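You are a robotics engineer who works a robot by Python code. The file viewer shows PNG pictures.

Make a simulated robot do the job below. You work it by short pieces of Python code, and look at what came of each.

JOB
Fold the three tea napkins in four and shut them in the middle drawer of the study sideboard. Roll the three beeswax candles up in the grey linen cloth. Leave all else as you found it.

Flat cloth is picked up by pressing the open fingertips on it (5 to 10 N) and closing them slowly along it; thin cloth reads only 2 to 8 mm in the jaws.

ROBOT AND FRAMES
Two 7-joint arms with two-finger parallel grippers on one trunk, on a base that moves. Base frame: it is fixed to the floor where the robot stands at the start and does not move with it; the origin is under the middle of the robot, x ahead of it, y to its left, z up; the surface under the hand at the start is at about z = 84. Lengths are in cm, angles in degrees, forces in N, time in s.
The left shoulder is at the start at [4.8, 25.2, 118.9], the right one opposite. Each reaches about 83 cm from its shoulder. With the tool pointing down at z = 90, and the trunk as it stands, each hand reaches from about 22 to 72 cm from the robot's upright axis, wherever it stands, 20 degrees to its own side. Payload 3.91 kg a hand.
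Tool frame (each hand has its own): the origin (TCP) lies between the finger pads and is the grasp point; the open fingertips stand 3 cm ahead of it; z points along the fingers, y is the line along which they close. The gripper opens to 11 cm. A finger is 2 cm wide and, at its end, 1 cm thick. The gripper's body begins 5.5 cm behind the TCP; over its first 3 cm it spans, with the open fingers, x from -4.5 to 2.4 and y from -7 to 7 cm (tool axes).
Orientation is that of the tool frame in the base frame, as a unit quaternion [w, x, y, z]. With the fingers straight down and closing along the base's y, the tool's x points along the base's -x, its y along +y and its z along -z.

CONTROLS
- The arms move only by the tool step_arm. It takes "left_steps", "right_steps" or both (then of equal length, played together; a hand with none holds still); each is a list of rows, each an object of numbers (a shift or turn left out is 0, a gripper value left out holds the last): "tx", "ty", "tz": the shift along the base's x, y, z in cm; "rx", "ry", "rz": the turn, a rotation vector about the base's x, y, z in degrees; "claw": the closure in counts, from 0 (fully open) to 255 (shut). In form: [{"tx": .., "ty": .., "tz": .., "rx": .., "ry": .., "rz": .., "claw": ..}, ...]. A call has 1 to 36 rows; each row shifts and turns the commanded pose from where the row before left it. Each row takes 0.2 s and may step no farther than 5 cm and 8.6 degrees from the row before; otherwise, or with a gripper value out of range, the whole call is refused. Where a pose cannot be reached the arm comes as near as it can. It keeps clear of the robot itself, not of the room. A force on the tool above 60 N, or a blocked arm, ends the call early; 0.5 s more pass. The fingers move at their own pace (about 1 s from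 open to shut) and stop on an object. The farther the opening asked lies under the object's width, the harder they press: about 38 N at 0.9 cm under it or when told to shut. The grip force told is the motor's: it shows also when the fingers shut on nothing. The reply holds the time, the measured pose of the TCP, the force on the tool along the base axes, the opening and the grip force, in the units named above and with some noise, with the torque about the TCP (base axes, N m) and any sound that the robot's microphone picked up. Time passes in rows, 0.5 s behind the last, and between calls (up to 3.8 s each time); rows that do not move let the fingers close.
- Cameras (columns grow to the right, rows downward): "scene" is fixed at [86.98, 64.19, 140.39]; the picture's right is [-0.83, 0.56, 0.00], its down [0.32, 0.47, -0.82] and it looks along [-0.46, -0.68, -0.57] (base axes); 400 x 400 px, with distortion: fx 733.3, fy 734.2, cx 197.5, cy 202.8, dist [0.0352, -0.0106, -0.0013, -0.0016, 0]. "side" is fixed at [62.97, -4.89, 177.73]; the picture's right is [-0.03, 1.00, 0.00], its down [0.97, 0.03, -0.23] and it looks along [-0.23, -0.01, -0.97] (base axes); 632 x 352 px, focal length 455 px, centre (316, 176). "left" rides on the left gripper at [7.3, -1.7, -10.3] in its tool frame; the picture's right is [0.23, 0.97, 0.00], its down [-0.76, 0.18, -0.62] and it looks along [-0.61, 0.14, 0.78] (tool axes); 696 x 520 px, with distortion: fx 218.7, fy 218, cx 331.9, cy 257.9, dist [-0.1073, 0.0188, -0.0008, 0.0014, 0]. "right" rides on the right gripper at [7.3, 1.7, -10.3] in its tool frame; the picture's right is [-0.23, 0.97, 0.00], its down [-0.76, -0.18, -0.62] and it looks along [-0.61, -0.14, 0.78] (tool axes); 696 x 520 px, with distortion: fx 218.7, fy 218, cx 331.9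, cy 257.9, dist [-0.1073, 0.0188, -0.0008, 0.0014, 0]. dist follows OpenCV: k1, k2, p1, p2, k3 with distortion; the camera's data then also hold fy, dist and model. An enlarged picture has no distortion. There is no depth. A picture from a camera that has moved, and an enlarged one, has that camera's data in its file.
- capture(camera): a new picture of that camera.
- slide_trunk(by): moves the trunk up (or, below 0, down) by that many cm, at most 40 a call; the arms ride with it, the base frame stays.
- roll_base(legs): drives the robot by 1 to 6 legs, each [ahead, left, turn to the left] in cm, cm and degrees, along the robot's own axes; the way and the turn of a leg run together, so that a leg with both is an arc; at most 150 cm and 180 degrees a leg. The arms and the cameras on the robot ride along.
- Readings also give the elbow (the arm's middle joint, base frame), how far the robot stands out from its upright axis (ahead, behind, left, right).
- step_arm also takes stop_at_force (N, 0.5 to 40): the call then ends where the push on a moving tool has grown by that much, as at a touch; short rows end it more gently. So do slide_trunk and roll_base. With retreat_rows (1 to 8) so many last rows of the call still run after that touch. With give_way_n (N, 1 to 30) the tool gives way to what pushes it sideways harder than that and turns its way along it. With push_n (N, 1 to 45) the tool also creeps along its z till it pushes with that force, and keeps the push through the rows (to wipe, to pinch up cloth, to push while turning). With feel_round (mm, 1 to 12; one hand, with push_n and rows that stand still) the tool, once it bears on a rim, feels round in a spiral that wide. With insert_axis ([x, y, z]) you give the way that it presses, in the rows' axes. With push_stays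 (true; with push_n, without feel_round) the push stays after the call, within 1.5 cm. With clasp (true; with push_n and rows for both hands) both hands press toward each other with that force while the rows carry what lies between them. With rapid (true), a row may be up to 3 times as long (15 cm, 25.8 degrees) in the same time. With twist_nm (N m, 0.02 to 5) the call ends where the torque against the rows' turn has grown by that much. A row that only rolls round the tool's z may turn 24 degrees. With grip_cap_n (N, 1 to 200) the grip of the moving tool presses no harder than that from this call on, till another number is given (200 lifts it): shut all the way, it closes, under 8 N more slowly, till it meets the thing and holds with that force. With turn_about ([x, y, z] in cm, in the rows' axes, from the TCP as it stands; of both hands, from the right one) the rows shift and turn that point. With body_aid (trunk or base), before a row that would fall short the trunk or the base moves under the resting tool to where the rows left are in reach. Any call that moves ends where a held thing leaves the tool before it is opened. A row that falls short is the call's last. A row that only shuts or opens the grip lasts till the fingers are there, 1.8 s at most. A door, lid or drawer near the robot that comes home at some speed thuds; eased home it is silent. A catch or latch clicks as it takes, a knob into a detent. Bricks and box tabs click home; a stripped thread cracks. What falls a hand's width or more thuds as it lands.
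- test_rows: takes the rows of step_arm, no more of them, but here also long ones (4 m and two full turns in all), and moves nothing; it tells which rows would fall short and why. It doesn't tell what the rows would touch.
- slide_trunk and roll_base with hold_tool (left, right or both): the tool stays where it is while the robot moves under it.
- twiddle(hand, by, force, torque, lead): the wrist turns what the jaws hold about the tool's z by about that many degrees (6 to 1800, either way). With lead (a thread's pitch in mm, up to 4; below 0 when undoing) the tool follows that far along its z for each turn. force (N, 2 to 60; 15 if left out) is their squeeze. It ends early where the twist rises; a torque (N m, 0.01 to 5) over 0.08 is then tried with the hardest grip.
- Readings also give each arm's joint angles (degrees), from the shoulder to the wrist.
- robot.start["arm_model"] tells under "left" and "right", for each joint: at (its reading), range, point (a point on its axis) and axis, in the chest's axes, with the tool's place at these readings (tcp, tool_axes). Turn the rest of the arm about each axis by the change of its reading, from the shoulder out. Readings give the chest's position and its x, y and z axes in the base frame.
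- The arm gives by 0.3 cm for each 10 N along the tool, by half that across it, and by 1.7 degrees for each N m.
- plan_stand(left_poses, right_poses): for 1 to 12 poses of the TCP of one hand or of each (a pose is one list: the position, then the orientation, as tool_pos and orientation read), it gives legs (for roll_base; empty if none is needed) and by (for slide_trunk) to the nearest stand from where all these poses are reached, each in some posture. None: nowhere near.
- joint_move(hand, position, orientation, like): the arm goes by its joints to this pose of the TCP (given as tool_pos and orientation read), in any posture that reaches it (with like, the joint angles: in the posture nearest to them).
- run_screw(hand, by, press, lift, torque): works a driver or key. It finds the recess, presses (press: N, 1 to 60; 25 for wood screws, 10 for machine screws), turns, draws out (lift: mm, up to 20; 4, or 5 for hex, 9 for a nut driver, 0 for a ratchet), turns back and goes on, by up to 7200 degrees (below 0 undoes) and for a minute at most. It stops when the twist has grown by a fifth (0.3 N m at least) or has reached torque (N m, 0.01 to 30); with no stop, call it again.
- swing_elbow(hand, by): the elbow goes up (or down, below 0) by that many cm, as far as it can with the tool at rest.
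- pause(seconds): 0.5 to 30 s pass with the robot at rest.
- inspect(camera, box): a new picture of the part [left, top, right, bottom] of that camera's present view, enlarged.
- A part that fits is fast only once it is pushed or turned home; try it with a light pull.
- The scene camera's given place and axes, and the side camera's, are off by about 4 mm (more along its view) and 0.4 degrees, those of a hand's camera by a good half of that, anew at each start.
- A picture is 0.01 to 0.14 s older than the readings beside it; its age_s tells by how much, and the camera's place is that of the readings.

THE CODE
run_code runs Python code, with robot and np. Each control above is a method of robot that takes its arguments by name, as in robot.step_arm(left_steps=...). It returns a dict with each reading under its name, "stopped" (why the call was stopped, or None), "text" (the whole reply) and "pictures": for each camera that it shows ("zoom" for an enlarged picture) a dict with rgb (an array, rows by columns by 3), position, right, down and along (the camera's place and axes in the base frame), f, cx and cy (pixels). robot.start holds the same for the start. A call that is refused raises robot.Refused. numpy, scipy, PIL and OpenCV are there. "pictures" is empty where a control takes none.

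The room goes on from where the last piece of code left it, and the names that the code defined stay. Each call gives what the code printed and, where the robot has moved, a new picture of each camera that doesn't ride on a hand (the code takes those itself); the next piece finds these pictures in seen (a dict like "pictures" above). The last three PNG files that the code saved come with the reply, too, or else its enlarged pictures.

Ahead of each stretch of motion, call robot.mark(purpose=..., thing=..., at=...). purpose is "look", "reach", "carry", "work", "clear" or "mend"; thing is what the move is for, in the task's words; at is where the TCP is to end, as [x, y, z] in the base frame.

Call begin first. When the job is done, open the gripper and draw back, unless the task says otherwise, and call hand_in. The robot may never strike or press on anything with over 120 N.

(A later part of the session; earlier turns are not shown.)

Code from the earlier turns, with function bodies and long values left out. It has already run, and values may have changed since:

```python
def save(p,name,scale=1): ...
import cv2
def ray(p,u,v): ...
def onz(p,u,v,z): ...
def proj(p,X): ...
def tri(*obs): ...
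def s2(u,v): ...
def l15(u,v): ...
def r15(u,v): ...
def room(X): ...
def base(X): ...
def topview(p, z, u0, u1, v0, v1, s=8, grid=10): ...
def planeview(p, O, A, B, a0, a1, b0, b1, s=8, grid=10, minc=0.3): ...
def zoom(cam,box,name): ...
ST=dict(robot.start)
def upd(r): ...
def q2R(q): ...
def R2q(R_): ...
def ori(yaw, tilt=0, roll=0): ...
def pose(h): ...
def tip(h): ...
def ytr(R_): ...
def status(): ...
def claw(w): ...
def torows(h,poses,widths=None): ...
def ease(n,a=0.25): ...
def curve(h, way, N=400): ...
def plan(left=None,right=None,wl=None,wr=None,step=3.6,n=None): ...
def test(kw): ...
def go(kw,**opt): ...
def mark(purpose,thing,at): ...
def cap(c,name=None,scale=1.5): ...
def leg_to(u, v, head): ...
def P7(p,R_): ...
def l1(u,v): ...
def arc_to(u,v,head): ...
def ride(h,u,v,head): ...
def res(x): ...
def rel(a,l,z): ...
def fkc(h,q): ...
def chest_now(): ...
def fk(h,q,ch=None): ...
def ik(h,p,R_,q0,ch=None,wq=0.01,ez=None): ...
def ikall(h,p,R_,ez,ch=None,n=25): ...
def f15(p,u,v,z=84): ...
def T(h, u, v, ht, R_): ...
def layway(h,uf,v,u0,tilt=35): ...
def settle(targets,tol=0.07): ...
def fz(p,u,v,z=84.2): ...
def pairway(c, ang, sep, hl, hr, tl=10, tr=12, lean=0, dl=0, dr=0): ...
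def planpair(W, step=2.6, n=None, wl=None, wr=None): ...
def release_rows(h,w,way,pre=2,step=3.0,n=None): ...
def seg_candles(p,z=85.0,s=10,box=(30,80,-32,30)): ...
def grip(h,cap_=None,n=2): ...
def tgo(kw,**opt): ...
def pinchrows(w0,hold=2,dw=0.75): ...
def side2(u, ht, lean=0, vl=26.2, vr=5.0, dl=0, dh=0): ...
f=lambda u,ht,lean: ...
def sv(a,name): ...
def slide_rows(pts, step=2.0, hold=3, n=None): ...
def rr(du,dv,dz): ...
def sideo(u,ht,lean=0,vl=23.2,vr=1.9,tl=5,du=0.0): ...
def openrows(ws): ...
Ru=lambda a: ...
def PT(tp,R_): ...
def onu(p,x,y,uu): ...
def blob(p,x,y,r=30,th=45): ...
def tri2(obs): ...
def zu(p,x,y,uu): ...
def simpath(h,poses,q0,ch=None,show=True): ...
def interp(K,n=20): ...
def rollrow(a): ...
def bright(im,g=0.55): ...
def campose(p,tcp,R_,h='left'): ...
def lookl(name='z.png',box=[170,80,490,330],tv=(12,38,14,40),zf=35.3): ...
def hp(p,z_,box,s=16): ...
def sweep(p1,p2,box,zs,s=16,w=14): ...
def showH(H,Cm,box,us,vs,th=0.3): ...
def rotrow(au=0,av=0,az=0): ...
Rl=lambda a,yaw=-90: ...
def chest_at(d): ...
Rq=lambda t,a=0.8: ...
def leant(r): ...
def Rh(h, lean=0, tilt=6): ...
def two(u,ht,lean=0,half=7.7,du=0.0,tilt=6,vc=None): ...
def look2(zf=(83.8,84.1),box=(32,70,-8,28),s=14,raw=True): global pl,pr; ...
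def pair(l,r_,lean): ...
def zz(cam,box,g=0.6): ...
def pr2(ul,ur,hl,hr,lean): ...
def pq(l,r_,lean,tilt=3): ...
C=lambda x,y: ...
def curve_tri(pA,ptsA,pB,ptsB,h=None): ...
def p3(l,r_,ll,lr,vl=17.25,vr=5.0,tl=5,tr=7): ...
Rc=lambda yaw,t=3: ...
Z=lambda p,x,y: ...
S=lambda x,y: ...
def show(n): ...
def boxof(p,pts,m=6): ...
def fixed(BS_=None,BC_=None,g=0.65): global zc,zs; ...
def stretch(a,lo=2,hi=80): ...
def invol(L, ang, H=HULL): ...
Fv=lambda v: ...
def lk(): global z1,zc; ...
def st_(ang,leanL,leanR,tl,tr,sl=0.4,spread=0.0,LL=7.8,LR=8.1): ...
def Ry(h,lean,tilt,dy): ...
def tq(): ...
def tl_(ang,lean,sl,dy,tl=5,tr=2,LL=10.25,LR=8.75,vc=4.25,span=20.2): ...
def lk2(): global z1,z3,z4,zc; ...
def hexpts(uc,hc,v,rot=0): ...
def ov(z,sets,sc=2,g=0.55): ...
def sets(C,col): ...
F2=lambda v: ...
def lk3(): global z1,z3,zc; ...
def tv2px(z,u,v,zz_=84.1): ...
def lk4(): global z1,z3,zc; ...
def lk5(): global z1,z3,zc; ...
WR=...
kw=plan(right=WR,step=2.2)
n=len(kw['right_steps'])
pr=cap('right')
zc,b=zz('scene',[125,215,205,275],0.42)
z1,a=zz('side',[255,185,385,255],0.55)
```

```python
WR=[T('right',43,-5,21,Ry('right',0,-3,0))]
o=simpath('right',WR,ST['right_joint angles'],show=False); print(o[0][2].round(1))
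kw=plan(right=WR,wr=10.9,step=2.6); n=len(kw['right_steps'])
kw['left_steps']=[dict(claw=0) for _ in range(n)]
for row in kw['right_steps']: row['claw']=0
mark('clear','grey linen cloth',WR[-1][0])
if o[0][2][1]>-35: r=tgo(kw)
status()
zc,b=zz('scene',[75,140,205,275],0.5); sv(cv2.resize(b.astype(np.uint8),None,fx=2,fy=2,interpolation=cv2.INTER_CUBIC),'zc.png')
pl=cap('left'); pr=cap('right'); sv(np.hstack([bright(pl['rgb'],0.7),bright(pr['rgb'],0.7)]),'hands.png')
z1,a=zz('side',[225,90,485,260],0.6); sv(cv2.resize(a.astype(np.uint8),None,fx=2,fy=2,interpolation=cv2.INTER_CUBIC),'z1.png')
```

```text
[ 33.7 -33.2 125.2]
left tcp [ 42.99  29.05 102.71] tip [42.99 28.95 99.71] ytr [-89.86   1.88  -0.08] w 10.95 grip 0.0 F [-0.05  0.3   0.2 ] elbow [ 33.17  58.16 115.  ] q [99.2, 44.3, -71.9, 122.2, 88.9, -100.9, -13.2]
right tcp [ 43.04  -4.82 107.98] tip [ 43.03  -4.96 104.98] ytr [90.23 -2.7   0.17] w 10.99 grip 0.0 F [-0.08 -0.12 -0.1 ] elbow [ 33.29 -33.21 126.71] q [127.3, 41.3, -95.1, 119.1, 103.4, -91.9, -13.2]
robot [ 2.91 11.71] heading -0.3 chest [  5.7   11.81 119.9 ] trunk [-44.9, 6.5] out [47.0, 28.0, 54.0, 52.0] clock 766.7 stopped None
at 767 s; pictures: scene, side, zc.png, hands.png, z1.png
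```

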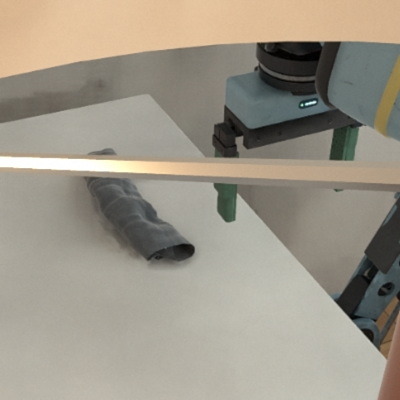

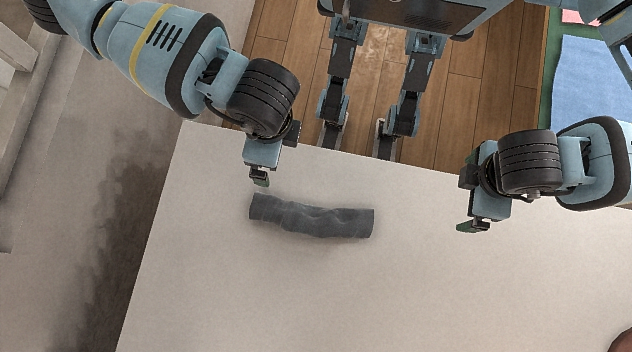

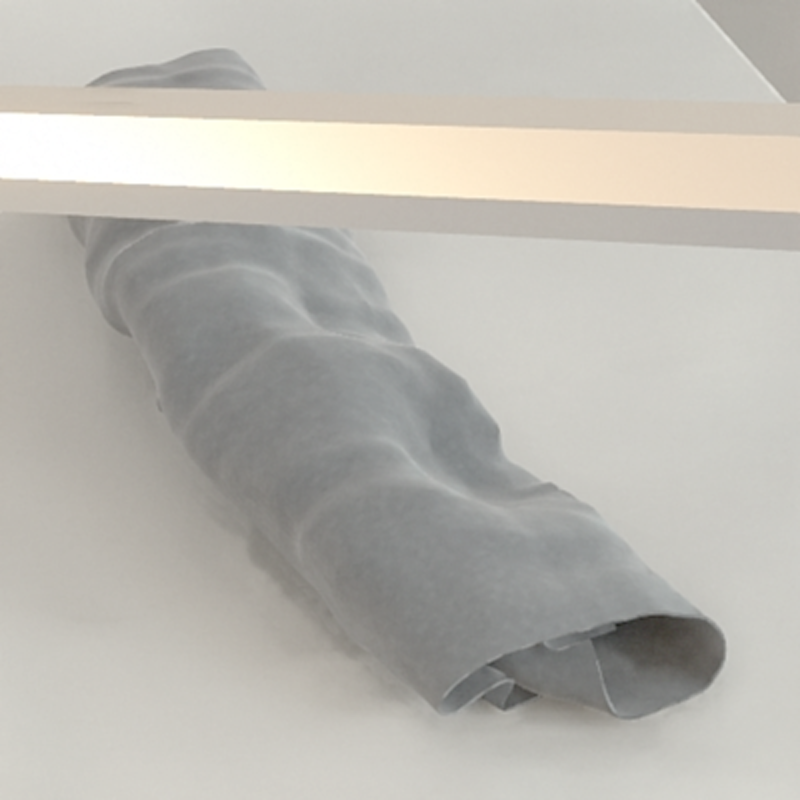

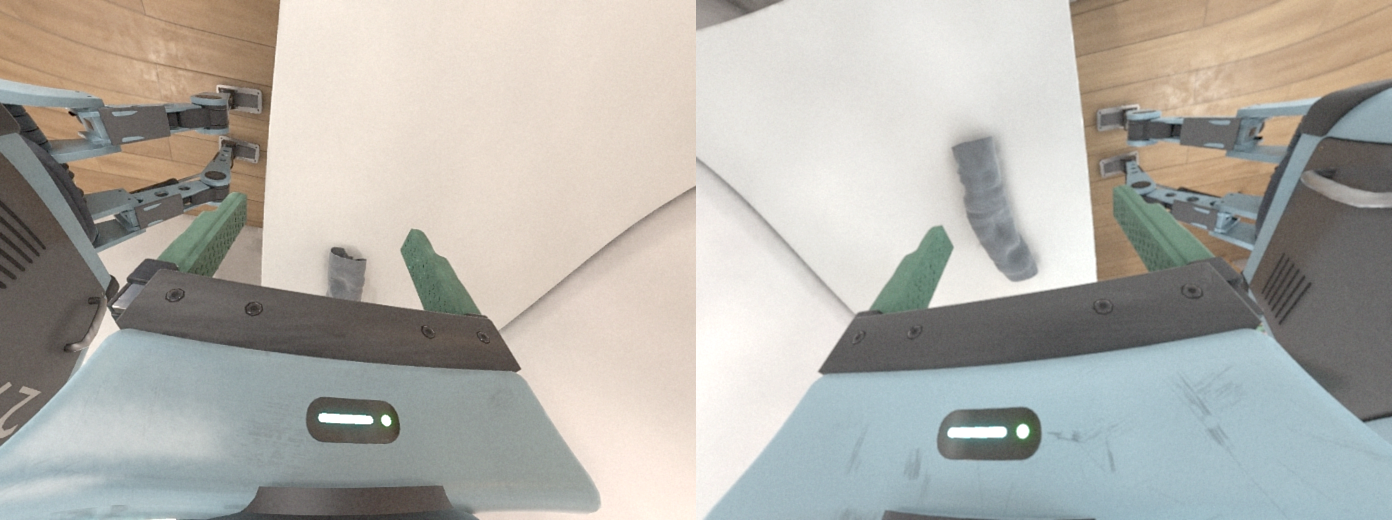

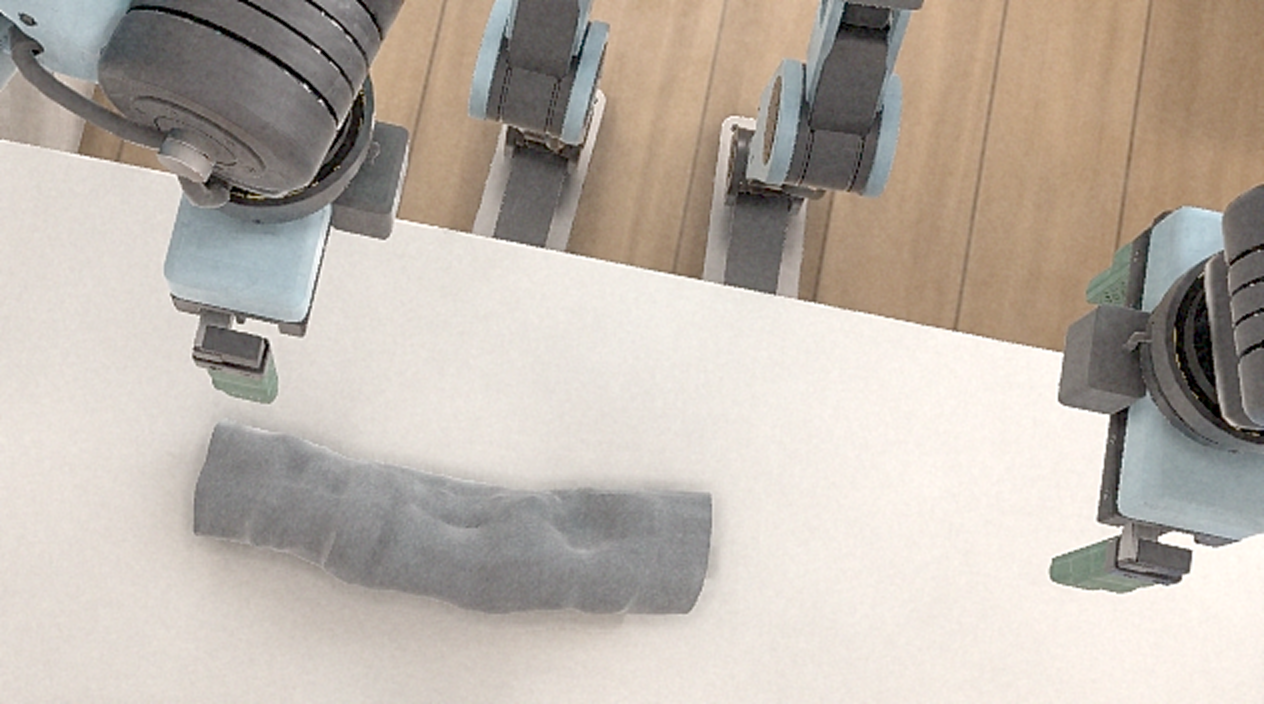

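Request:
hand_in()

```text
Handed in.
```

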